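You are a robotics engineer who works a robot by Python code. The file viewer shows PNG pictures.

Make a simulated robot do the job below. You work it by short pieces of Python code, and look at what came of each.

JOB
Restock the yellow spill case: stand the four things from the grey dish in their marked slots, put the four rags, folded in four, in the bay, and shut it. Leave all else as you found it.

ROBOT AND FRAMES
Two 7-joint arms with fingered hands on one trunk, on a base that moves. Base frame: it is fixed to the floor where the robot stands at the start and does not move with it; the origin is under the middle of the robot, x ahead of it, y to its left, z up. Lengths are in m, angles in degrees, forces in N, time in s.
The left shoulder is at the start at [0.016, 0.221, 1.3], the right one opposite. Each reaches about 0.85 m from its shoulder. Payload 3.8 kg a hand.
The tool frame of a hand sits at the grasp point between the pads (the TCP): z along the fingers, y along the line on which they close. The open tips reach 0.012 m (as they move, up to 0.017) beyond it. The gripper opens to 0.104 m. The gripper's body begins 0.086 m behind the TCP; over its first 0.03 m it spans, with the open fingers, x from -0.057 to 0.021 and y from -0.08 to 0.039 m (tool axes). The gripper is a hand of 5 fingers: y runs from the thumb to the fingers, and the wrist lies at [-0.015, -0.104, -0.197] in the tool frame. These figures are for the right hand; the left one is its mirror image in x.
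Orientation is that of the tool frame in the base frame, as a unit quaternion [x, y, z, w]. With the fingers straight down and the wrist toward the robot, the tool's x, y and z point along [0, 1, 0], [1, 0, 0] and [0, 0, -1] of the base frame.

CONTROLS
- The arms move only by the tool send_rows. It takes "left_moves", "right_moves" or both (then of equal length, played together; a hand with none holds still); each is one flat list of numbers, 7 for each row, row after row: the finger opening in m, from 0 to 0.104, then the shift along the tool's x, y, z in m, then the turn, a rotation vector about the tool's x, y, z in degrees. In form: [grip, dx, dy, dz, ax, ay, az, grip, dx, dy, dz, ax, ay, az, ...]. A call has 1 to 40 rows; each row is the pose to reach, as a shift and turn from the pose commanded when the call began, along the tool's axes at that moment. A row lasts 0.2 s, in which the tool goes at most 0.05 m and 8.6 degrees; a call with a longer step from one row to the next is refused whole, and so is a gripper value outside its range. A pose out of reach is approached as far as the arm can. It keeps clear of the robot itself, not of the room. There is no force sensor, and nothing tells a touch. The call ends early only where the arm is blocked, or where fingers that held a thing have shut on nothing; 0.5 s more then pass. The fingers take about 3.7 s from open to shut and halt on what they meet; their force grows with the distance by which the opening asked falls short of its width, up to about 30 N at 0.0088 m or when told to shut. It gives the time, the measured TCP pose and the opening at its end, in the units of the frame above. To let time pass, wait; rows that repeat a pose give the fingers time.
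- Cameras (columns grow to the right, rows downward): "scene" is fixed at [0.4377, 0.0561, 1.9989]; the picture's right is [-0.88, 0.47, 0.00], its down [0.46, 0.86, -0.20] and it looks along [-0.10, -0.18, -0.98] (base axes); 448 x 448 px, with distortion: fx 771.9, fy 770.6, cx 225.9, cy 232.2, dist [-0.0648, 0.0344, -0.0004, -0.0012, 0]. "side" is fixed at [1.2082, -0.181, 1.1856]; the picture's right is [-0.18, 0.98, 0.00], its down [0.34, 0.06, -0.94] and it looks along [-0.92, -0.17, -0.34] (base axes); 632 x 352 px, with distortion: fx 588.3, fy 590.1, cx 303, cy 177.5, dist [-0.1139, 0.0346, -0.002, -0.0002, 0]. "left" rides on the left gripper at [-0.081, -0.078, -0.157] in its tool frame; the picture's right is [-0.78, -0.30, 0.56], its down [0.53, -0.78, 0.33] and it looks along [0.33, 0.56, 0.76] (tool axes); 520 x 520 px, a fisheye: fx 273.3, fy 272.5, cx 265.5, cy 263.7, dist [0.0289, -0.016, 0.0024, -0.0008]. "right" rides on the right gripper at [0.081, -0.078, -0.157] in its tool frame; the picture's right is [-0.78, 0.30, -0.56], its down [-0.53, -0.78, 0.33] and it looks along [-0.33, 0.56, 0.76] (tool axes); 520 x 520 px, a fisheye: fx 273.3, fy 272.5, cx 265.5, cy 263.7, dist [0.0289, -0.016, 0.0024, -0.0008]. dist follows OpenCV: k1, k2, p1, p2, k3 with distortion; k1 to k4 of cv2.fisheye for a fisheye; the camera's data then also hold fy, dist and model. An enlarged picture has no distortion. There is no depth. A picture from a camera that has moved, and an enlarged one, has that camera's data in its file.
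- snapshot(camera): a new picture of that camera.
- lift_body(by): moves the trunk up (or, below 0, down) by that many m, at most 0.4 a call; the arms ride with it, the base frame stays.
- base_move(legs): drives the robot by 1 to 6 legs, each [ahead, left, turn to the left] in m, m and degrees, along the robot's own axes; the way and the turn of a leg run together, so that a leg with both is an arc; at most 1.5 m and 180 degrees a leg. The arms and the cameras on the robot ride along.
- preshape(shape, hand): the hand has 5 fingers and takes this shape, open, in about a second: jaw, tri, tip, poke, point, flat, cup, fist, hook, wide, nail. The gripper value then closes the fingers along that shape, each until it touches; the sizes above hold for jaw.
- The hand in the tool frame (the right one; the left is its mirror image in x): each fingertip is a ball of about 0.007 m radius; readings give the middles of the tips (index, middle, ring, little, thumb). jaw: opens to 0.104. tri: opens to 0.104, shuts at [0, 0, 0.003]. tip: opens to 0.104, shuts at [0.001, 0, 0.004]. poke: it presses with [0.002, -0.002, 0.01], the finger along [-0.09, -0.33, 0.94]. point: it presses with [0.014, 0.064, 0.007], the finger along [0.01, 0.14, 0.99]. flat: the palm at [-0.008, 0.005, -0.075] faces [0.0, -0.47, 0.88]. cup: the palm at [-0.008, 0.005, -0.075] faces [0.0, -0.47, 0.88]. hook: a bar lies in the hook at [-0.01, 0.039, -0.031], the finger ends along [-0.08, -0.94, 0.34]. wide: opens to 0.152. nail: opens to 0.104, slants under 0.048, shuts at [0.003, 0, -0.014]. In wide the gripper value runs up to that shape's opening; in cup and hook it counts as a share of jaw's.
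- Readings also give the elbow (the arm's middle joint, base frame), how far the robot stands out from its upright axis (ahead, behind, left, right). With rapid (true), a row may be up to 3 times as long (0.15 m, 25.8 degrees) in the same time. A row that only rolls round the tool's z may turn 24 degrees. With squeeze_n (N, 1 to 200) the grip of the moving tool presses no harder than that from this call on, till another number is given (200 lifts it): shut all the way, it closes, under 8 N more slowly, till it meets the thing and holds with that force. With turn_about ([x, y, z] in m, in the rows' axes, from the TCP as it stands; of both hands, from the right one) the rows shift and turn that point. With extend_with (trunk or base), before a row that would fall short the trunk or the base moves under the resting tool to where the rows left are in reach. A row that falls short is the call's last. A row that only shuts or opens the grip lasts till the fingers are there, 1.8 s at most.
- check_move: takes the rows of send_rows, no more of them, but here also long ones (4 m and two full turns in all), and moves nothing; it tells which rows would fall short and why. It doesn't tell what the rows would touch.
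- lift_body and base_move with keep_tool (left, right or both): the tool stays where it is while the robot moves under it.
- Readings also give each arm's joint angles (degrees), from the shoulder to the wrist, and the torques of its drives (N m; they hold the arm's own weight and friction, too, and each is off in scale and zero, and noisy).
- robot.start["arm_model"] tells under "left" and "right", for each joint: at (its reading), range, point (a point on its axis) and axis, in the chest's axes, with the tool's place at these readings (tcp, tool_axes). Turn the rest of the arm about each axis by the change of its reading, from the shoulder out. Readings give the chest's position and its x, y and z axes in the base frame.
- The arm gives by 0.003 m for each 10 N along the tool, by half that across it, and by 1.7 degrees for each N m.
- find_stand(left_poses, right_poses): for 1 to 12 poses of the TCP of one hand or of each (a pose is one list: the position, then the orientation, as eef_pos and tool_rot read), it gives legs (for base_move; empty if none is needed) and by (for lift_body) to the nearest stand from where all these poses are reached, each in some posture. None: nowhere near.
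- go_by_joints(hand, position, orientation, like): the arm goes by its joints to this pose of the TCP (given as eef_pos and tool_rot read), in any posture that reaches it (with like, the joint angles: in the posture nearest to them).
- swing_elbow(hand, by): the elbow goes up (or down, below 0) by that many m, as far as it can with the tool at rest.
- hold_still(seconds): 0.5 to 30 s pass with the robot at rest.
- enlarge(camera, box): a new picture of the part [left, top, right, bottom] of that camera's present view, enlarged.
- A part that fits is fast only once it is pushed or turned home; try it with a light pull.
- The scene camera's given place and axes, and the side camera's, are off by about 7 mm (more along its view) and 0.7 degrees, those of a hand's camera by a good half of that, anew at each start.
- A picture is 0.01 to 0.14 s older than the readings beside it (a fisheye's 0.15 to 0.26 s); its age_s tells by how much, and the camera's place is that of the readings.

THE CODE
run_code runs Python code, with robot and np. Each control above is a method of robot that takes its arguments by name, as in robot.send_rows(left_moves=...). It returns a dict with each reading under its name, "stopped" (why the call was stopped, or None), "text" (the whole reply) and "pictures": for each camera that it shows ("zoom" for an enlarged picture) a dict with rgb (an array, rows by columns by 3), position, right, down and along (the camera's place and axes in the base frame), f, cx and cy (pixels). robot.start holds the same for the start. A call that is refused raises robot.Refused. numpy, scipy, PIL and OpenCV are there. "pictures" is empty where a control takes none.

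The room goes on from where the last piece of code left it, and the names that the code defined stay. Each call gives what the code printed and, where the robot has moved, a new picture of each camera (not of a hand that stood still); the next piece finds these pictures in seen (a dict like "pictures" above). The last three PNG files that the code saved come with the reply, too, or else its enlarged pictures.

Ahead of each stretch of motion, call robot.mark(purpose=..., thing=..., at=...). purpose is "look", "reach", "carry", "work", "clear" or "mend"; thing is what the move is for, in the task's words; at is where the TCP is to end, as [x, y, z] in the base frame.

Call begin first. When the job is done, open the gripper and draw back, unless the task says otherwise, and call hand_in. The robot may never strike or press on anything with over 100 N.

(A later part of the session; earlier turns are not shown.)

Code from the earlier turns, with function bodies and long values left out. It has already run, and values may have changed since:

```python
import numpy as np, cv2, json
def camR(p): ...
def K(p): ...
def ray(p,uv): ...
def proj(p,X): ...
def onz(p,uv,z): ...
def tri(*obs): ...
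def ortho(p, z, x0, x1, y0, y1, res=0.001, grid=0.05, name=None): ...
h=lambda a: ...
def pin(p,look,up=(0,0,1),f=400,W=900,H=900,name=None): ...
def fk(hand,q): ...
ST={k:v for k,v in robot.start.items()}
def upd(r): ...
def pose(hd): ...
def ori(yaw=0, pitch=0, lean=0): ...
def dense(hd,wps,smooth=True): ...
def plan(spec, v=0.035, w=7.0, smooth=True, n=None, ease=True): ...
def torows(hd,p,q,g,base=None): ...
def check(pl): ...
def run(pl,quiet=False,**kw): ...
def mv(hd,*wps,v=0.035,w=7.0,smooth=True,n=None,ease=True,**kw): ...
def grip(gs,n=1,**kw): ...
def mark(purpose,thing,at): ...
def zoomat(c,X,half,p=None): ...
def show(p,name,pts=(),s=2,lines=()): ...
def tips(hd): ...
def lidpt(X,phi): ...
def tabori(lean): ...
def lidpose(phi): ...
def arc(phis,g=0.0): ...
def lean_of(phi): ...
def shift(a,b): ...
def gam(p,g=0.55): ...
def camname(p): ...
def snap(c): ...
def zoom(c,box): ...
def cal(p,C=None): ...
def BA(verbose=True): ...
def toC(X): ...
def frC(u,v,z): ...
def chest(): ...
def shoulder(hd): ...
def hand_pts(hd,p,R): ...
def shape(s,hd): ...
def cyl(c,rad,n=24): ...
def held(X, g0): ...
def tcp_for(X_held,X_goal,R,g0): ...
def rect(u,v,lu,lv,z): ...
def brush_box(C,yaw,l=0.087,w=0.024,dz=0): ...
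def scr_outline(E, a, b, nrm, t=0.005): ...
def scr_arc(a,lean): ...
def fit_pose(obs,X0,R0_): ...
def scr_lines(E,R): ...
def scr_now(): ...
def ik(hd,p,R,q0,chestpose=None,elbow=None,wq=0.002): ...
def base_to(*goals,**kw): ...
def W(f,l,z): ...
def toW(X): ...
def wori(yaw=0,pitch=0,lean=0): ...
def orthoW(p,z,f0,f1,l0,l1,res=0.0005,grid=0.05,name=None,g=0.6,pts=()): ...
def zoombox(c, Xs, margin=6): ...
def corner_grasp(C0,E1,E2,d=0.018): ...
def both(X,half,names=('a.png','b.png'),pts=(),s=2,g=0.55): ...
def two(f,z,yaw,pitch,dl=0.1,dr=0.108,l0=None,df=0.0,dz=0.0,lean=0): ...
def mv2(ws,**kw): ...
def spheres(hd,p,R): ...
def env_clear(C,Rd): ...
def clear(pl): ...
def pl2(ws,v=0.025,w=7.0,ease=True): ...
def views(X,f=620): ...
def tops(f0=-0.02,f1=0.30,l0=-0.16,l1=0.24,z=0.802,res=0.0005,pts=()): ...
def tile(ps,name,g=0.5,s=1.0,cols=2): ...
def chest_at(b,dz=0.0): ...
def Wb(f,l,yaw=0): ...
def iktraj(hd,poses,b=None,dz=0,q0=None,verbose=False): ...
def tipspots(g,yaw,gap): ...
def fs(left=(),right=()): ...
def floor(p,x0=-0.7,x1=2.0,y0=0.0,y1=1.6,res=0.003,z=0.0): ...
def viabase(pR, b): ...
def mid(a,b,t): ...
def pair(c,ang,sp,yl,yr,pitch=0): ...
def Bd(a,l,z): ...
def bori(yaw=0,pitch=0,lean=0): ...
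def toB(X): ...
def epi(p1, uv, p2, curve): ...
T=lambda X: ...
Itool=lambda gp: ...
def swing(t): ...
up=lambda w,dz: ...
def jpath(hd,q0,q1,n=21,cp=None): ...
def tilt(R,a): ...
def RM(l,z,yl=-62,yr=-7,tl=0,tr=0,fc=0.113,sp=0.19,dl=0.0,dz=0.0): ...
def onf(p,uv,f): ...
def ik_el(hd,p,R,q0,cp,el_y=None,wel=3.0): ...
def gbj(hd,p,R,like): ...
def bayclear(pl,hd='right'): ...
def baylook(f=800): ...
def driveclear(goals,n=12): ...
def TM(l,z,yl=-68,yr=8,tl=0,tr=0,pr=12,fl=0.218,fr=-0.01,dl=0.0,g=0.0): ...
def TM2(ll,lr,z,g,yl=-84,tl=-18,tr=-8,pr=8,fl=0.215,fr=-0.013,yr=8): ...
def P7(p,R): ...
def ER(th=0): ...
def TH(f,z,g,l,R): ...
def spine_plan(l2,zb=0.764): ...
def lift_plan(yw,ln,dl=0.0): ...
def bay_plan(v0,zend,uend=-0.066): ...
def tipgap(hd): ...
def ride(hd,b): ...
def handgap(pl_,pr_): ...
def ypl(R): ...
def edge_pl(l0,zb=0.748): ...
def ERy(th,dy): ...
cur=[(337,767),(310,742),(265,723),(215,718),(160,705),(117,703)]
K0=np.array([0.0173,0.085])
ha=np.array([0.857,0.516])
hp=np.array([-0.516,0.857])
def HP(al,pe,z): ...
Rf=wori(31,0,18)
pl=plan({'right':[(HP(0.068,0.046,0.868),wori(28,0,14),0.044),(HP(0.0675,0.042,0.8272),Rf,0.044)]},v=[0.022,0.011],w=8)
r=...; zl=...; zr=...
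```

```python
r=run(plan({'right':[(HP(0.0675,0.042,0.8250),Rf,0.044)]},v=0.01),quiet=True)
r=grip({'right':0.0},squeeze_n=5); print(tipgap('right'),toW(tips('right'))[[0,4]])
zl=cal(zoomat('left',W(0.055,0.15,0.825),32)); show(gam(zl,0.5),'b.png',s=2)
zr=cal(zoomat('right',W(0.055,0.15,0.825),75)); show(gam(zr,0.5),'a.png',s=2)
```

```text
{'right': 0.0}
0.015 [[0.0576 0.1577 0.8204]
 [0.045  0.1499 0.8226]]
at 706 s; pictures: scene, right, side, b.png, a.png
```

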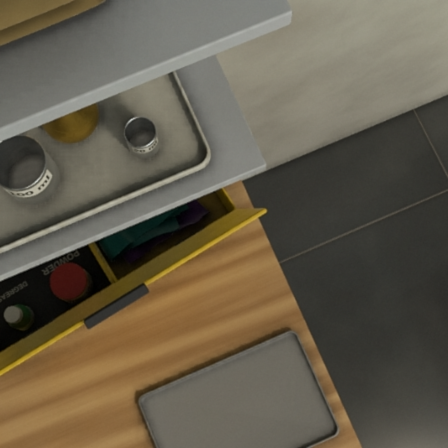

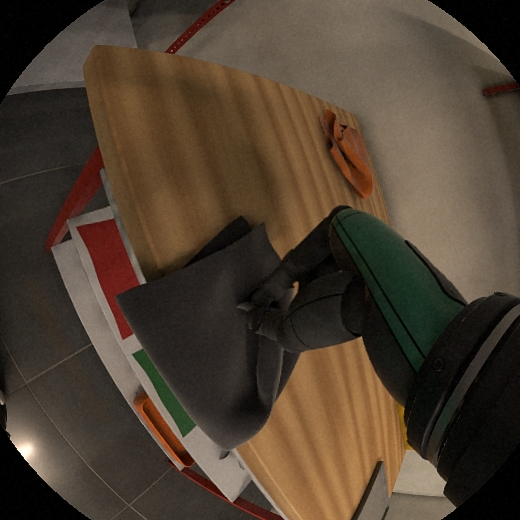

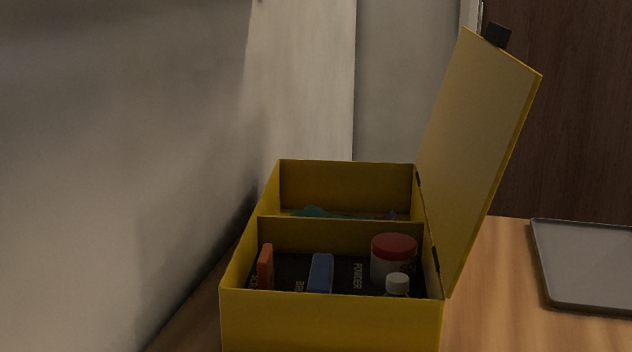

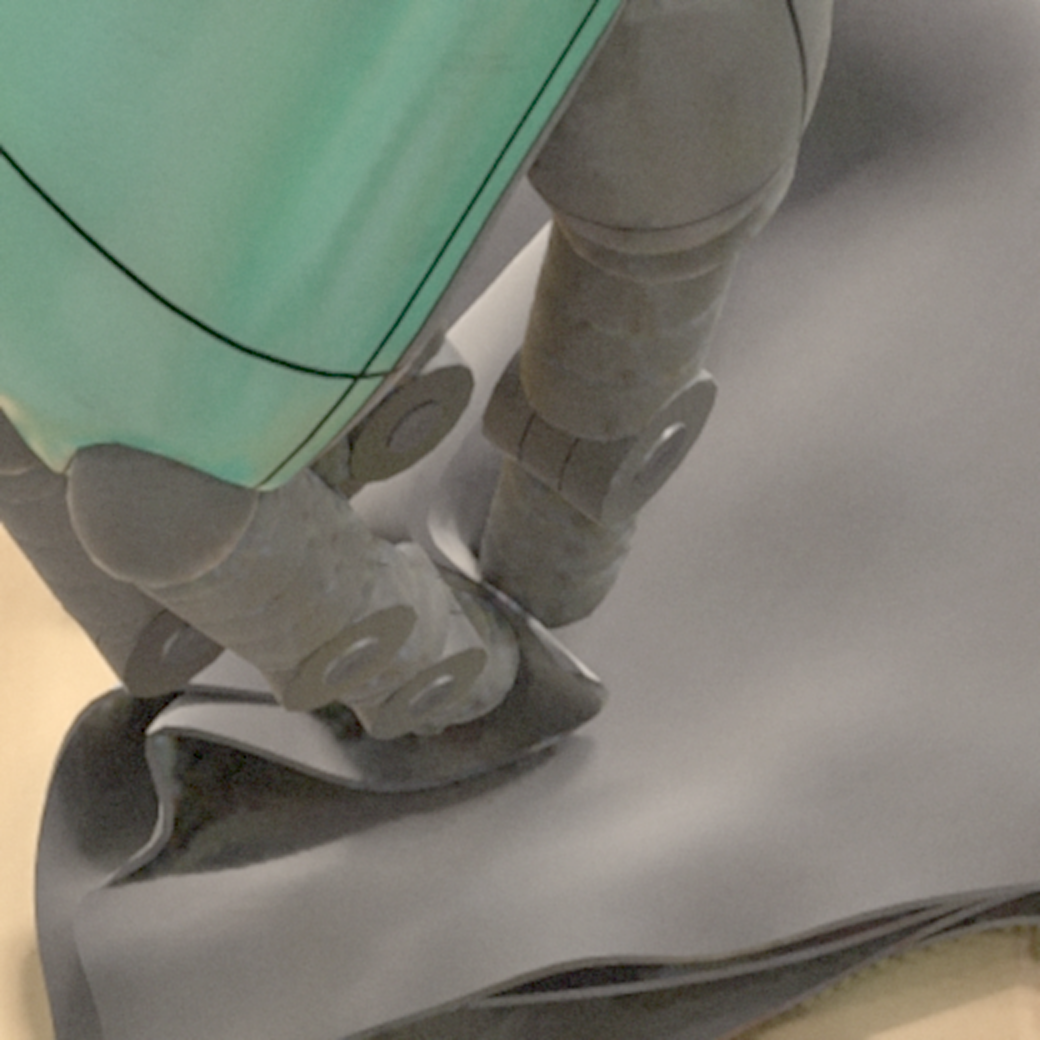

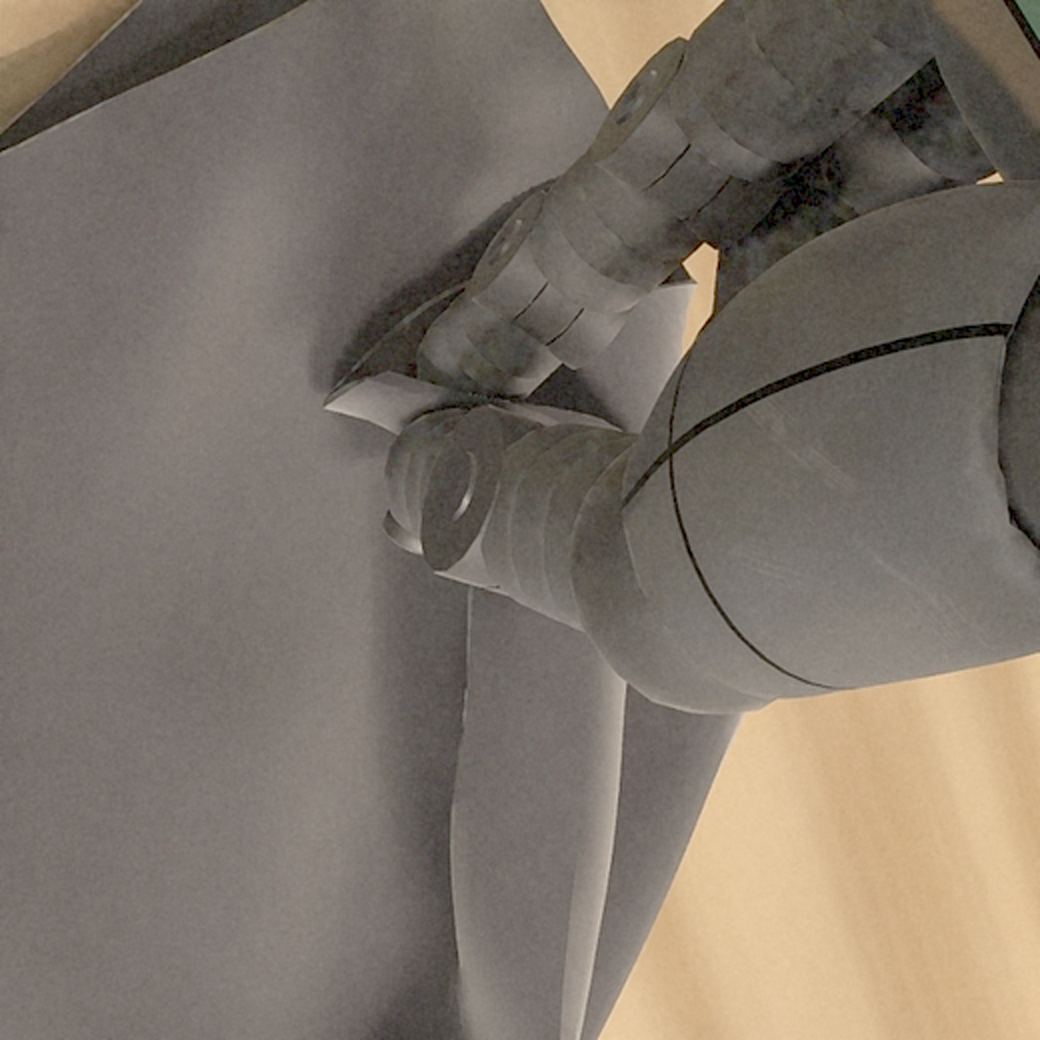

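```python
pl=plan({'right':[(HP(0.069,0.034,0.846),wori(31,0,10),0.0),(HP(0.071,0.008,0.862),wori(31,0,-8),0.0),(HP(0.073,-0.020,0.857),wori(31,0,-28),0.0),(HP(0.074,-0.036,0.842),wori(31,0,-46),0.0)]},v=0.013,w=7)
clear(pl); r=check(pl)
if 'every row' in r['text']:
    mark('mend','grey rag',pl['right'][0][-1])
    r=run(pl); print(tipgap('right'),toW(pose('right')[0]))
    zl=cal(zoomat('left',W(0.055,0.13,0.825),50)); show(gam(zl,0.5),'b.png',s=2)
    zr=cal(zoomat('right',W(0.07,0.12,0.825),90)); show(gam(zr,0.5),'a.png',s=2)
```

```text
clear {'lid': 0.169, 'shelf': 0.316, 'wall': 0.468, 'case': 0.214, 'hands': 0.18}
right hand would fall short: row 11 (row 11: the arm is stretched; short by 0.006 m and 4.0 degrees; the last pose is in reach with the trunk moved by -0.1 m; with extend_with the robot looks for a place from which the rows are in reach)
right fingertips at the last pose, as now bent (base frame): [[0.968, 0.094, 0.84], [0.919, 0.079, 0.876], [0.903, 0.073, 0.869], [0.892, 0.068, 0.863], [0.96, 0.106, 0.84]]
at 706 s; pictures: scene, side
```

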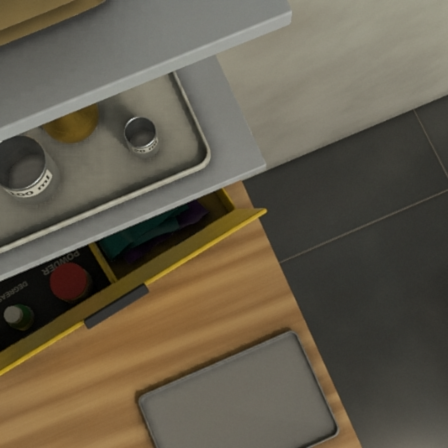

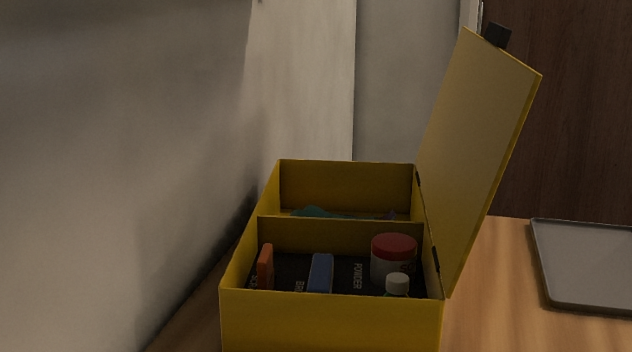

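```python
pl=plan({'right':[(HP(0.069,0.034,0.846),wori(31,0,10),0.0),(HP(0.071,0.008,0.862),wori(29,2,-8),0.0),(HP(0.073,-0.020,0.857),wori(26,4,-28),0.0),(HP(0.074,-0.036,0.842),wori(22,7,-45),0.0)]},v=0.013,w=7)
clear(pl); r=check(pl)
if 'every row' in r['text']:
    mark('mend','grey rag',pl['right'][0][-1])
    r=run(pl); print(tipgap('right'),toW(pose('right')[0]))
    zl=cal(zoomat('left',W(0.055,0.13,0.825),50)); show(gam(zl,0.5),'b.png',s=2)
    zr=cal(zoomat('right',W(0.07,0.12,0.825),90)); show(gam(zr,0.5),'a.png',s=2)
```

```text
clear {'lid': 0.221, 'shelf': 0.34, 'wall': 0.484, 'case': 0.232, 'hands': 0.18}
every row is in reach
right fingertips at the last pose, as now bent (base frame): [[0.967, 0.093, 0.841], [0.916, 0.092, 0.876], [0.899, 0.09, 0.869], [0.887, 0.088, 0.864], [0.962, 0.106, 0.839]]
right rows 11 at [0.9621 0.0974 0.842 ] err mm [ 0.1 -0.1  0. ] deg 0.1 grip 0.0 elbow [0.8393, 0.4842, 1.066] q [36.6, 17.9, -23.2, 45.4, 90.8, -57.8, -32.7]
0.0137 [0.0993 0.0925 0.842 ]
at 709 s; pictures: scene, right, side, b.png, a.png
```

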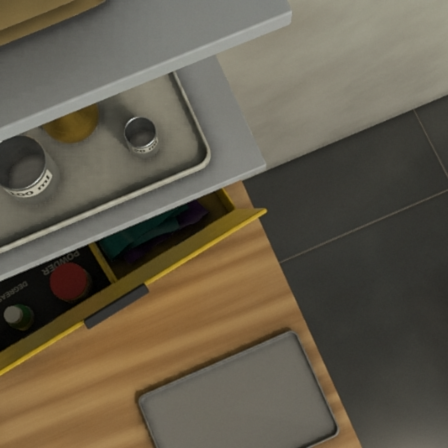

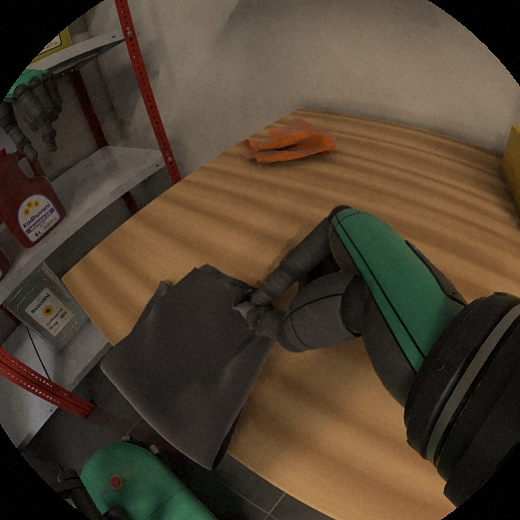

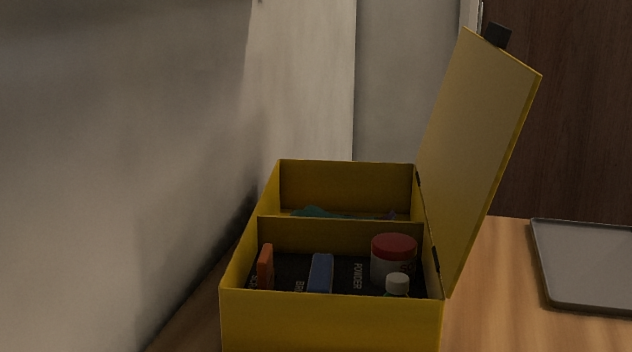

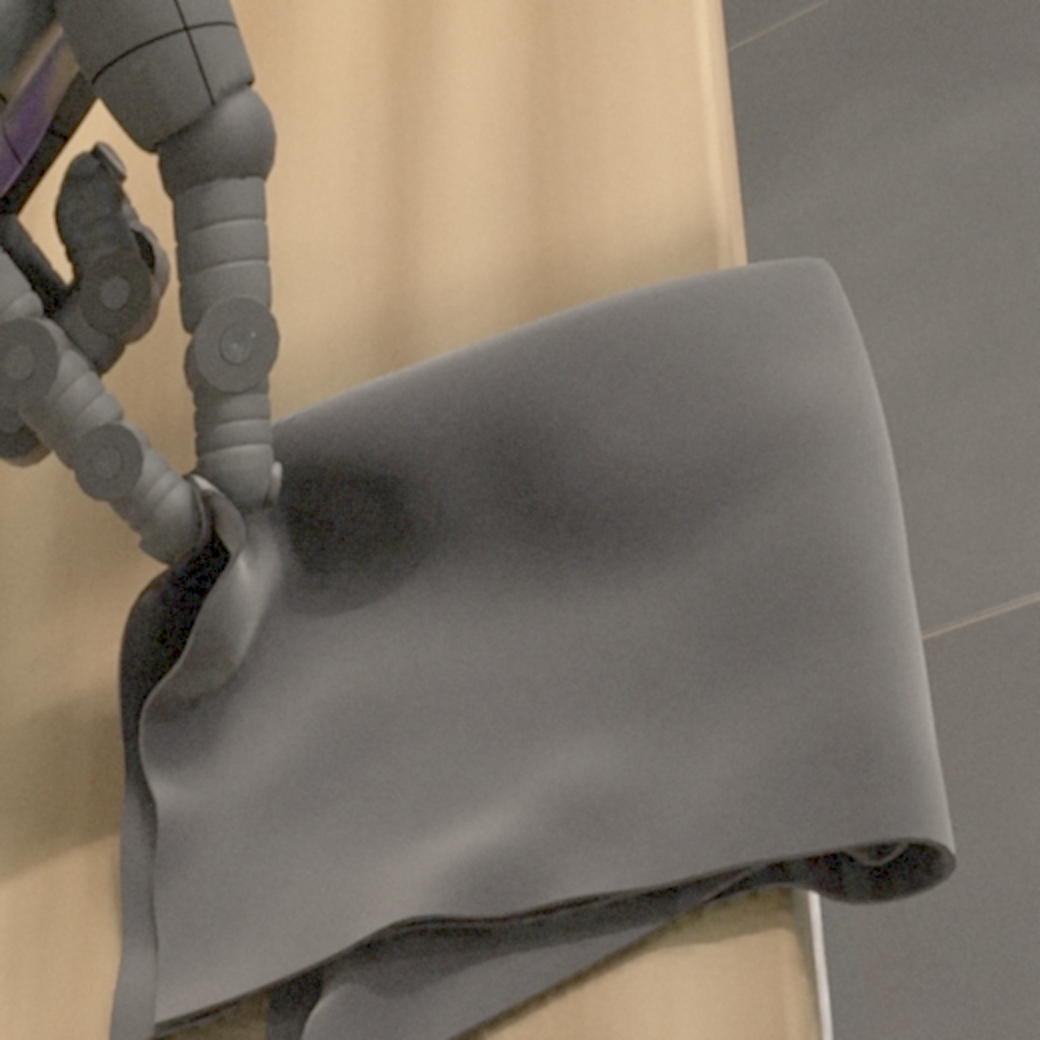

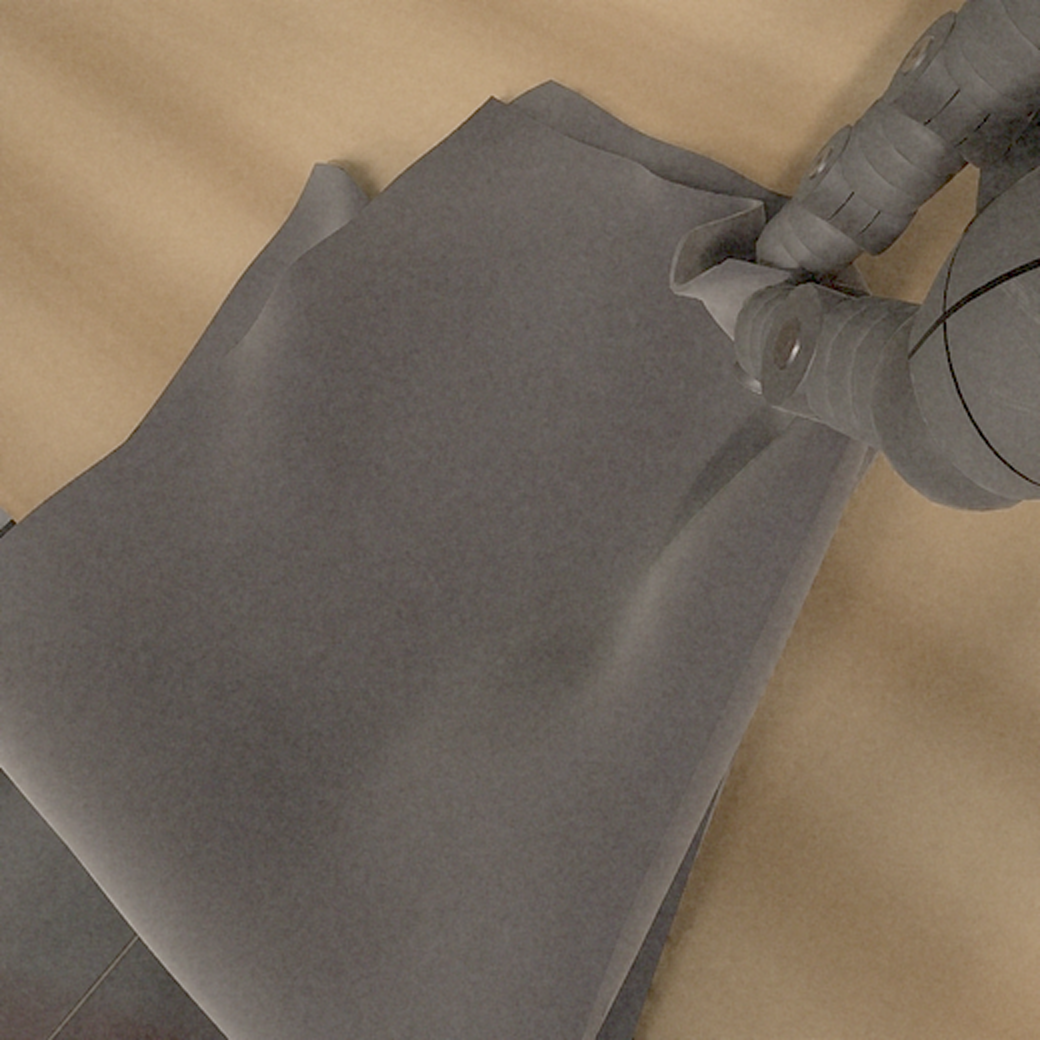

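```python
pl=plan({'right':[(W(0.098,0.088,0.838),wori(22,7,-45),0.012),(W(0.101,0.076,0.846),wori(22,7,-42),0.024),(W(0.095,0.07,0.875),wori(18,10,-32),0.03),(W(0.02,0.11,0.905),ER(52),0.046)]},v=[0.008,0.01,0.016,0.03],w=8)
clear(pl); r=check(pl)
if 'every row' in r['text']:
    mark('clear','grey rag',pl['right'][0][-1])
    r=run(pl)
    zl=cal(zoomat('left',W(0.045,0.14,0.815),60)); show(gam(zl,0.5),'b.png',s=2)
    zr=cal(zoomat('right',W(0.04,0.14,0.815),90)); show(gam(zr,0.5),'a.png',s=2)
    sl=cal(snap('left')); orthoW(sl,0.812,-0.08,0.20,0.0,0.28,res=0.0004,grid=0.02,name='c.png')
```

```text
clear {'lid': 0.215, 'shelf': 0.365, 'wall': 0.483, 'case': 0.222, 'hands': 0.259}
every row is in reach
right fingertips at the last pose, as now bent (base frame): [[0.988, 0.169, 0.905], [0.959, 0.202, 0.949], [0.94, 0.204, 0.948], [0.927, 0.205, 0.949], [0.986, 0.181, 0.899]]
right rows 10 at [0.9855 0.175  0.9056] err mm [ 0.1 -0.3  0.6] deg 0.3 grip 0.0437 elbow [0.8279, 0.6741, 1.0151] q [-4.6, 26.6, -18.7, 110.6, 25.4, -26.4, 15.5]
at 712 s; pictures: scene, right, side, b.png, a.png, c.png
```

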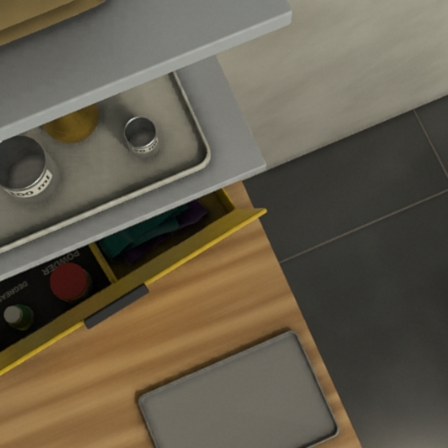

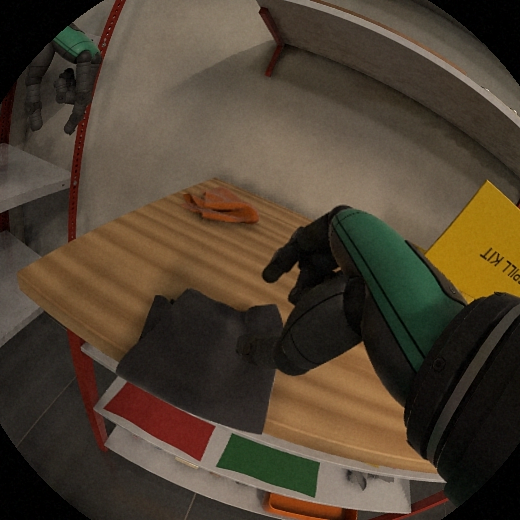

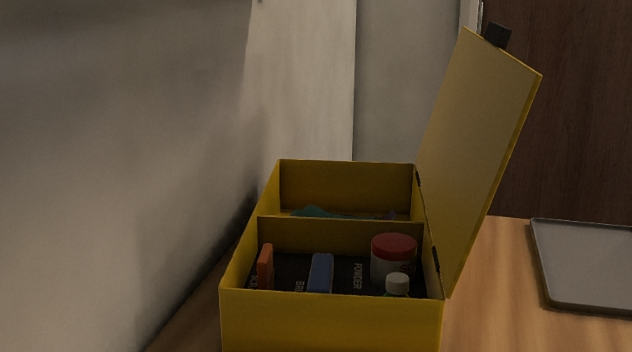

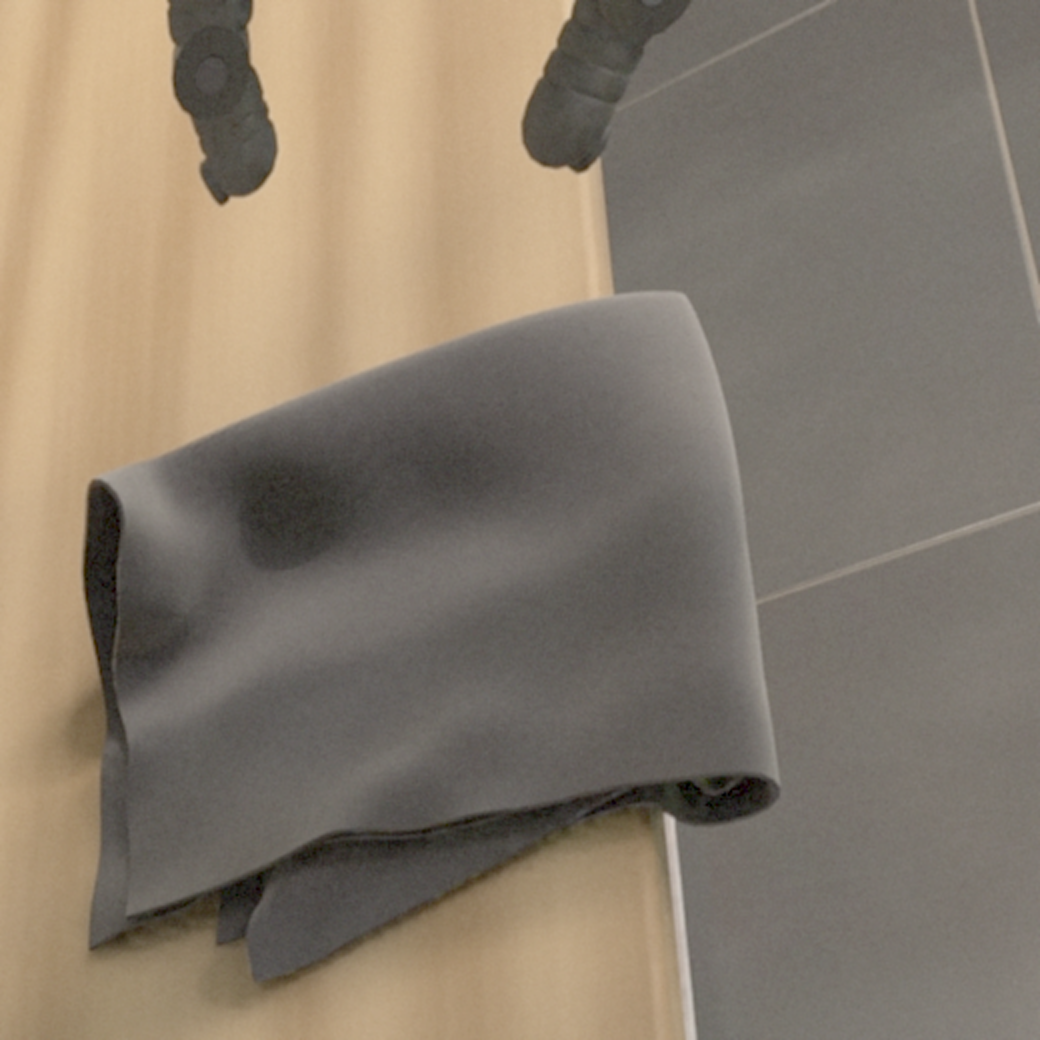

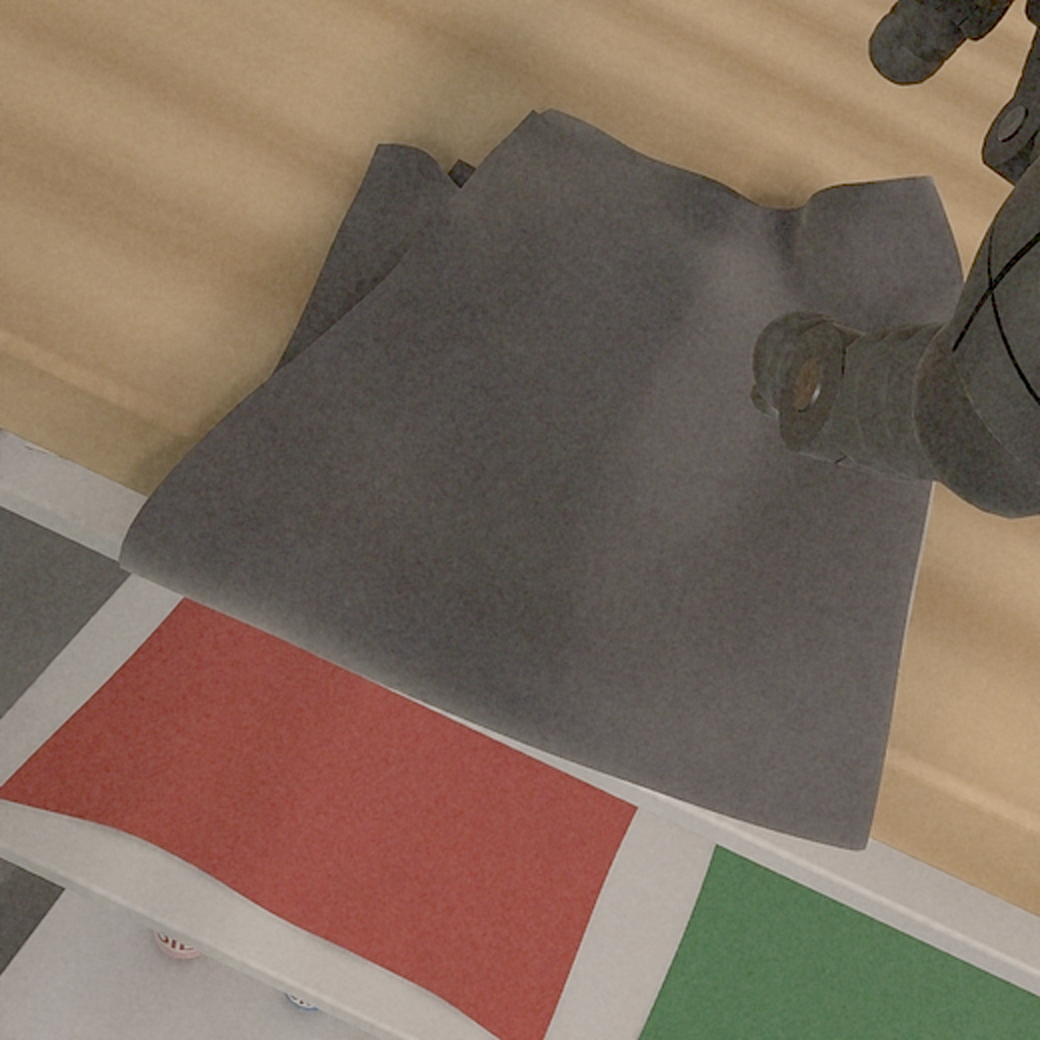

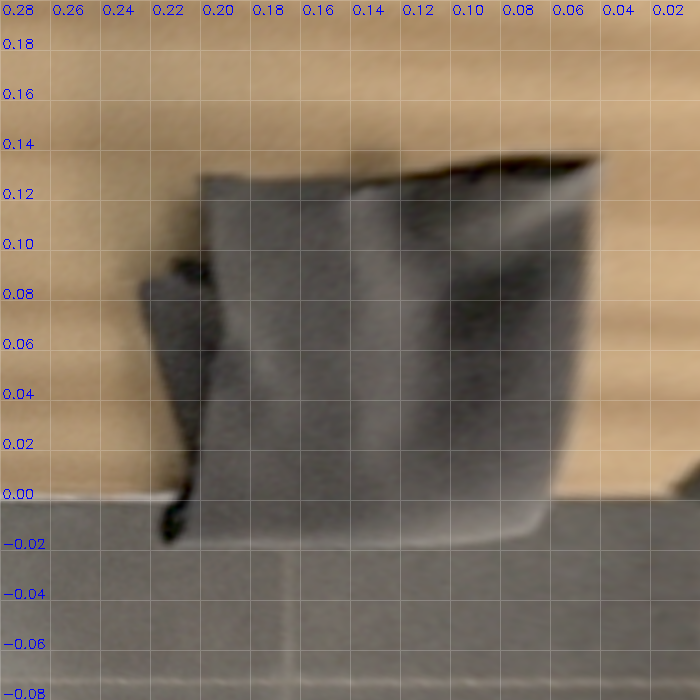

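```python
def TI(T,I,l,yaw=14):
    # thumb and index centres as (f,z); l is the index's
    df,dz=I[0]-T[0],I[1]-T[1]; dh=df/np.cos(np.radians(yaw)); d=np.hypot(dh,dz); R=wori(yaw,np.degrees(np.arctan2(dz,dh))+1.2)
    return (W(I[0],l,I[1])-R.apply([0.001,d/2,0.0038]),R,float(d-0.0142))
l2=0.129
wp=[TI((-0.050,0.80),(-0.002,0.856),l2-0.004),TI((-0.036,0.772),(0.013,0.836),l2),TI((-0.012,0.769),(0.037,0.831),l2),TI((-0.0105,0.778),(0.036,0.8178),l2)]
pl=plan({'right':wp},v=[0.028,0.016,0.012,0.006],w=6); clear(pl); r=check(pl)
for w_ in wp: print(toW(w_[0]),ypl(w_[1]),round(w_[2],4))
if 'every row' in r['text']:
    mark('reach','grey rag',pl['right'][0][-1])
    r=run(pl); print(toW(tips('right')))
    zl=cal(zoomat('left',W(0.04,0.14,0.815),55)); show(gam(zl,0.5),'b.png',s=2)
    zr=cal(zoomat('right',W(0.02,0.14,0.81),90)); show(gam(zr,0.5),'a.png',s=2)
```

```text
clear {'lid': 0.327, 'shelf': 0.426, 'wall': 0.615, 'case': 0.363, 'hands': 0.26}
every row is in reach
right fingertips at the last pose, as now bent (base frame): [[1.002, 0.159, 0.817], [0.984, 0.215, 0.834], [0.966, 0.22, 0.837], [0.953, 0.223, 0.842], [0.994, 0.205, 0.778]]
[-0.028   0.1175  0.8299] [14.  49.7  0. ] 0.0605
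[-0.0135  0.1214  0.8058] [14.  52.9 -0. ] 0.0673
[0.0105 0.1214 0.8018] [14. 52. -0.] 0.0658
[0.011  0.1217 0.8003] [14.  40.9 -0. ] 0.0481
right rows 12 at [0.9977 0.1838 0.7996] err mm [-0.1  0.4 -0.7] deg 0.3 grip 0.048 elbow [0.9, 0.692, 0.9951] q [-10.1, 12.4, -19.0, 90.3, 5.5, 2.5, 2.5]
[[ 0.0348  0.1274  0.8157]
 [-0.0205  0.106   0.8333]
 [-0.0229  0.0867  0.8364]
 [-0.0257  0.0741  0.8418]
 [-0.0114  0.1162  0.7761]]
at 714 s; pictures: scene, right, side, b.png, a.png
```

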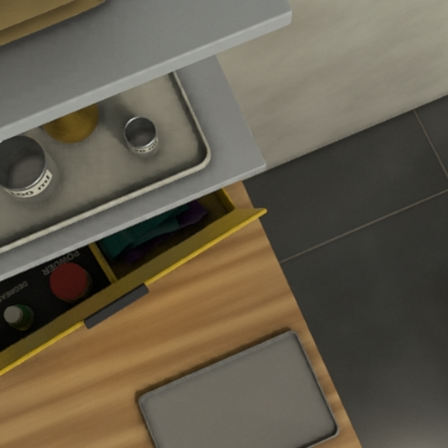

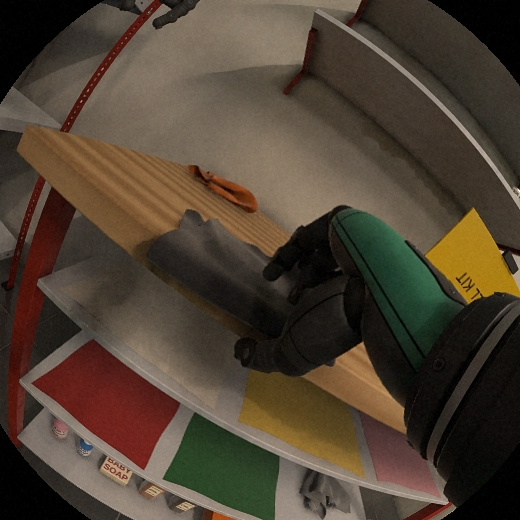

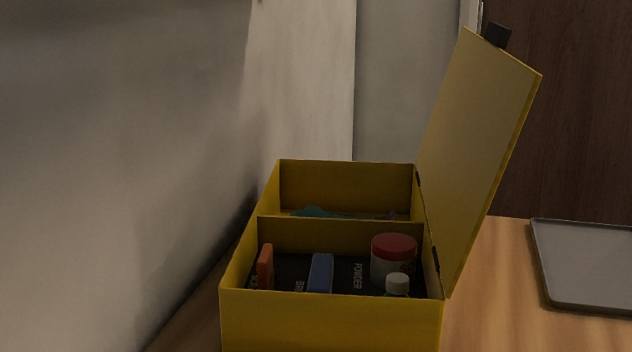

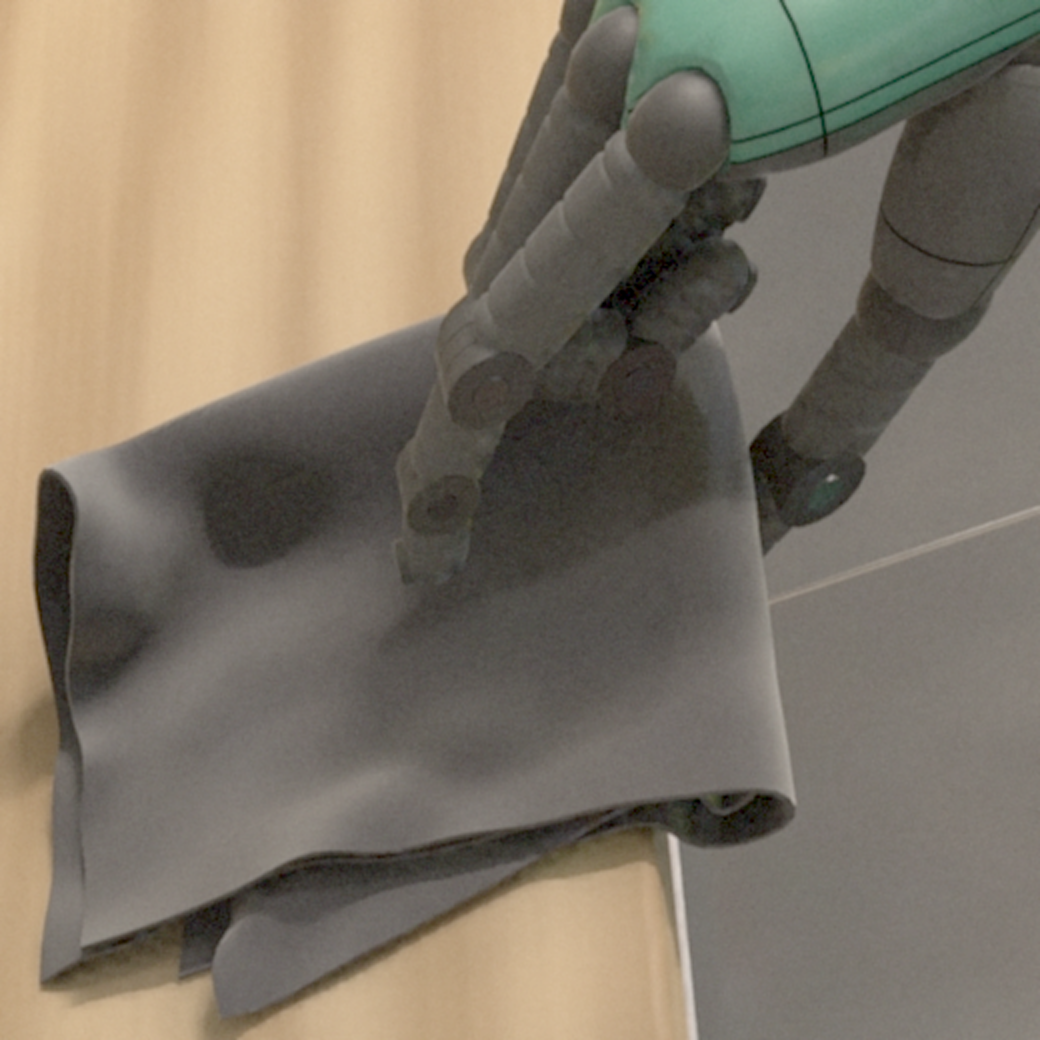

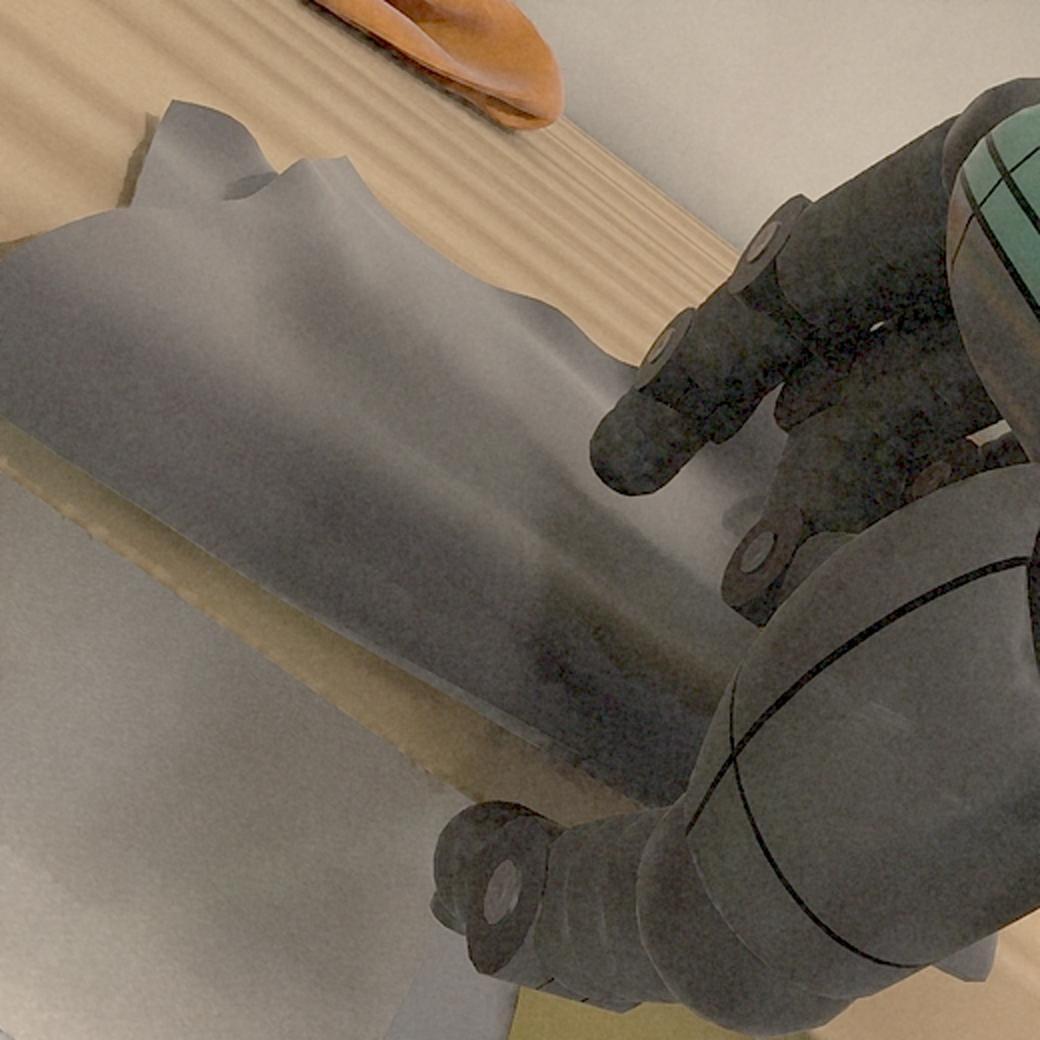

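```python
sl0=cal(snap('left')); orthoW(sl0,0.812,-0.08,0.20,0.0,0.28,res=0.0004,grid=0.02,name='c.png')
wp=[TI((-0.0105,0.779),(0.026,0.8178),l2+0.003),TI((-0.0105,0.780),(0.015,0.8178),l2+0.006)]
pl=plan({'right':wp},v=0.005,w=4); r=check(pl)
if 'every row' in r['text']:
    mark('work','grey rag',pl['right'][0][-1])
    r=run(pl); print(toW(tips('right'))[[0,4]])
    zl=cal(zoomat('left',W(0.04,0.14,0.815),55)); show(gam(zl,0.5),'b.png',s=2)
    sl=cal(snap('left')); orthoW(sl,0.812,-0.08,0.20,0.0,0.28,res=0.0004,grid=0.02,name='a.png')
```

```text
every row is in reach
right fingertips at the last pose, as now bent (base frame): [[1.011, 0.174, 0.824], [0.992, 0.233, 0.824], [0.974, 0.238, 0.826], [0.961, 0.243, 0.829], [1.005, 0.209, 0.772]]
right rows 5 at [1.0077 0.1937 0.8009] err mm [ 0.7 -0.2  0.2] deg 0.3 grip 0.0337 elbow [0.9129, 0.689, 0.9921] q [-10.0, 9.9, -19.7, 78.4, 4.4, 29.4, 1.5]
[[ 0.0147  0.1352  0.8176]
 [-0.0108  0.1289  0.7814]]
at 716 s; pictures: scene, right, side, c.png, b.png, a.png
```

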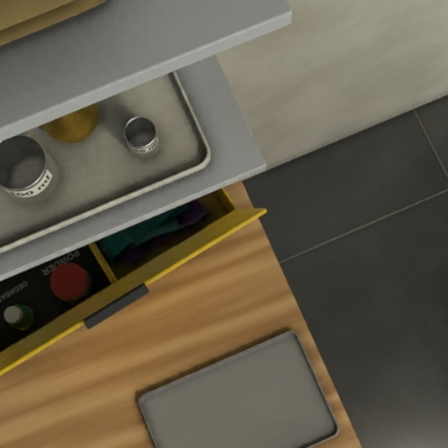

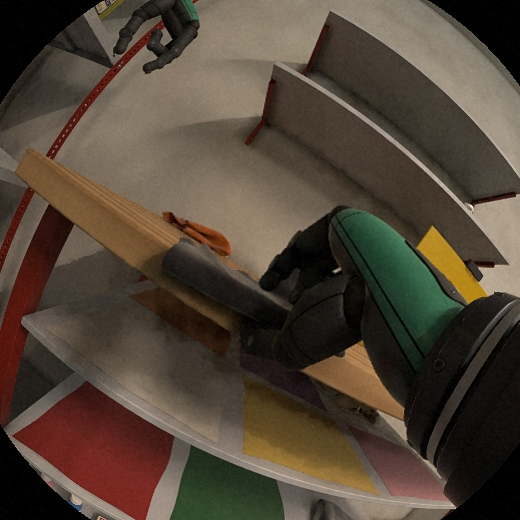

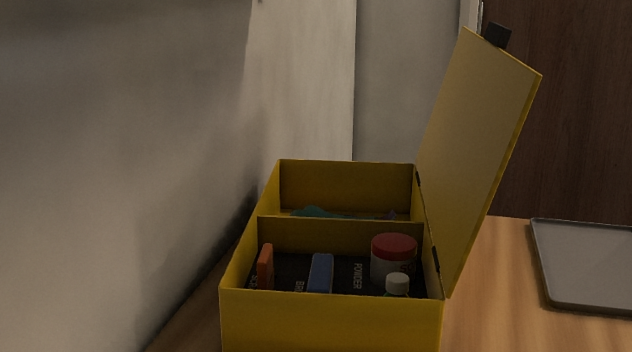

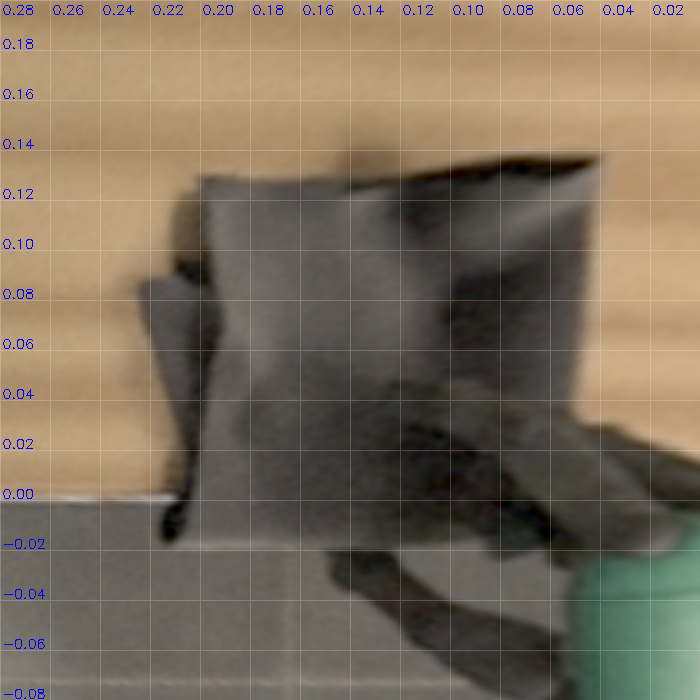

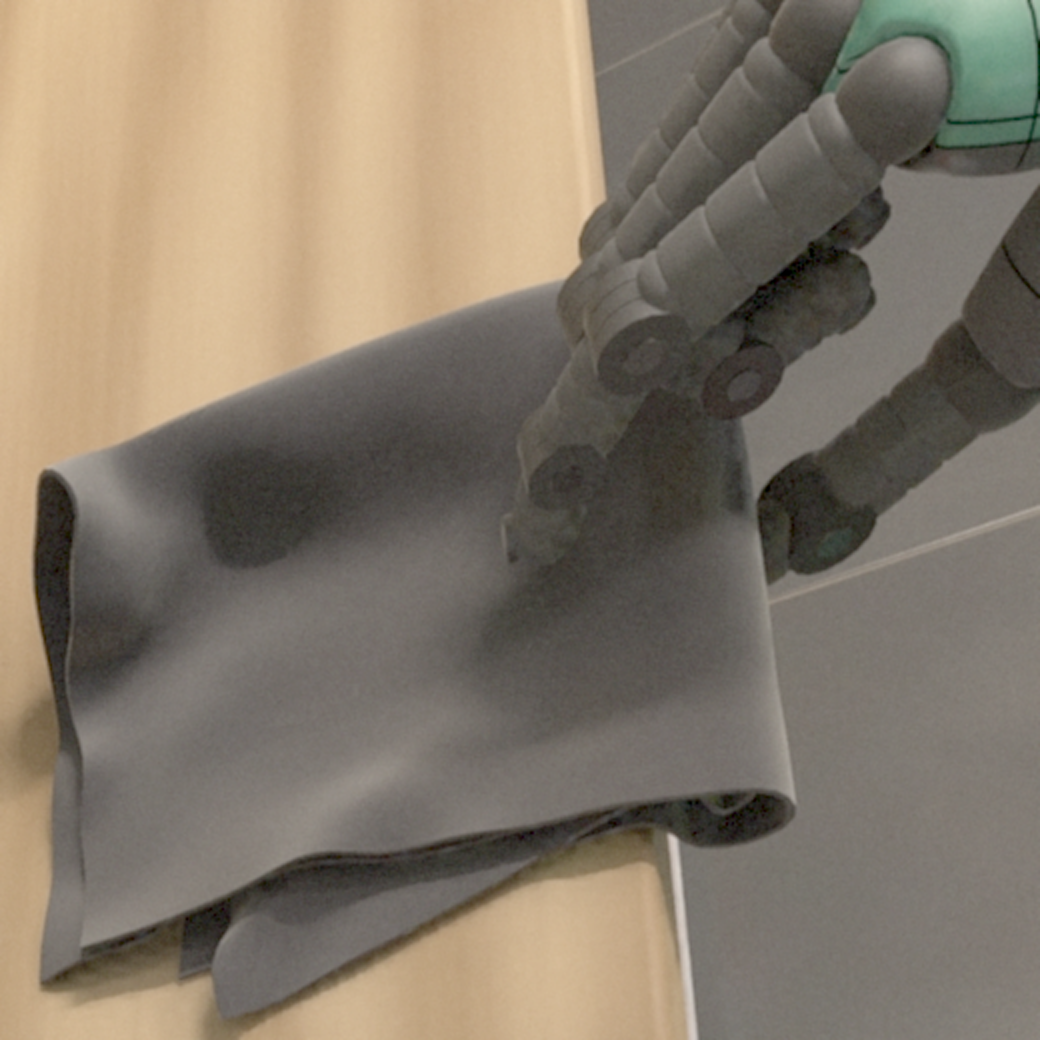

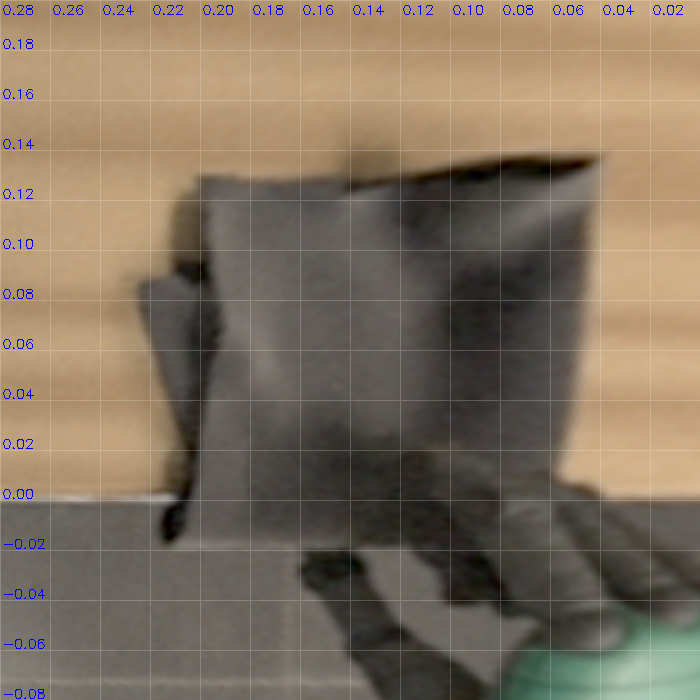

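```python
wp=[TI((-0.0105,0.779),(0.034,0.8195),l2+0.002),TI((-0.0105,0.778),(0.038,0.8135),l2)]
pl=plan({'right':wp},v=0.008,w=6); r=check(pl)
if 'every row' in r['text']:
    mark('mend','grey rag',pl['right'][0][-1])
    t0=ST['right_joint torques']
    r=run(pl); print(toW(tips('right'))[[0,4]],t0,ST['right_joint torques'])
    zl=cal(zoomat('left',W(0.04,0.13,0.815),24)); show(gam(zl,0.5),'b.png',s=2)
    zr=cal(zoomat('right',W(0.035,0.13,0.81),45)); show(gam(zr,0.5),'a.png',s=2)
```

```text
every row is in reach
right fingertips at the last pose, as now bent (base frame): [[1.001, 0.163, 0.809], [0.983, 0.212, 0.835], [0.966, 0.216, 0.84], [0.954, 0.219, 0.844], [0.994, 0.198, 0.784]]
right rows 5 at [0.9965 0.1826 0.7981] err mm [-1.   0.4 -0.2] deg 0.3 grip 0.0466 elbow [0.899, 0.689, 0.9939] q [-9.5, 12.6, -19.1, 92.2, 5.5, -4.1, 2.5]
[[ 0.0372  0.1273  0.8124]
 [-0.01    0.1141  0.7774]] [4.42, -0.27, 0.55, 8.67, 0.04, 1.27, 0.03] [4.88, -0.06, 1.16, 9.24, 0.08, 1.26, 0.01]
at 717 s; pictures: scene, right, side, b.png, a.png
```

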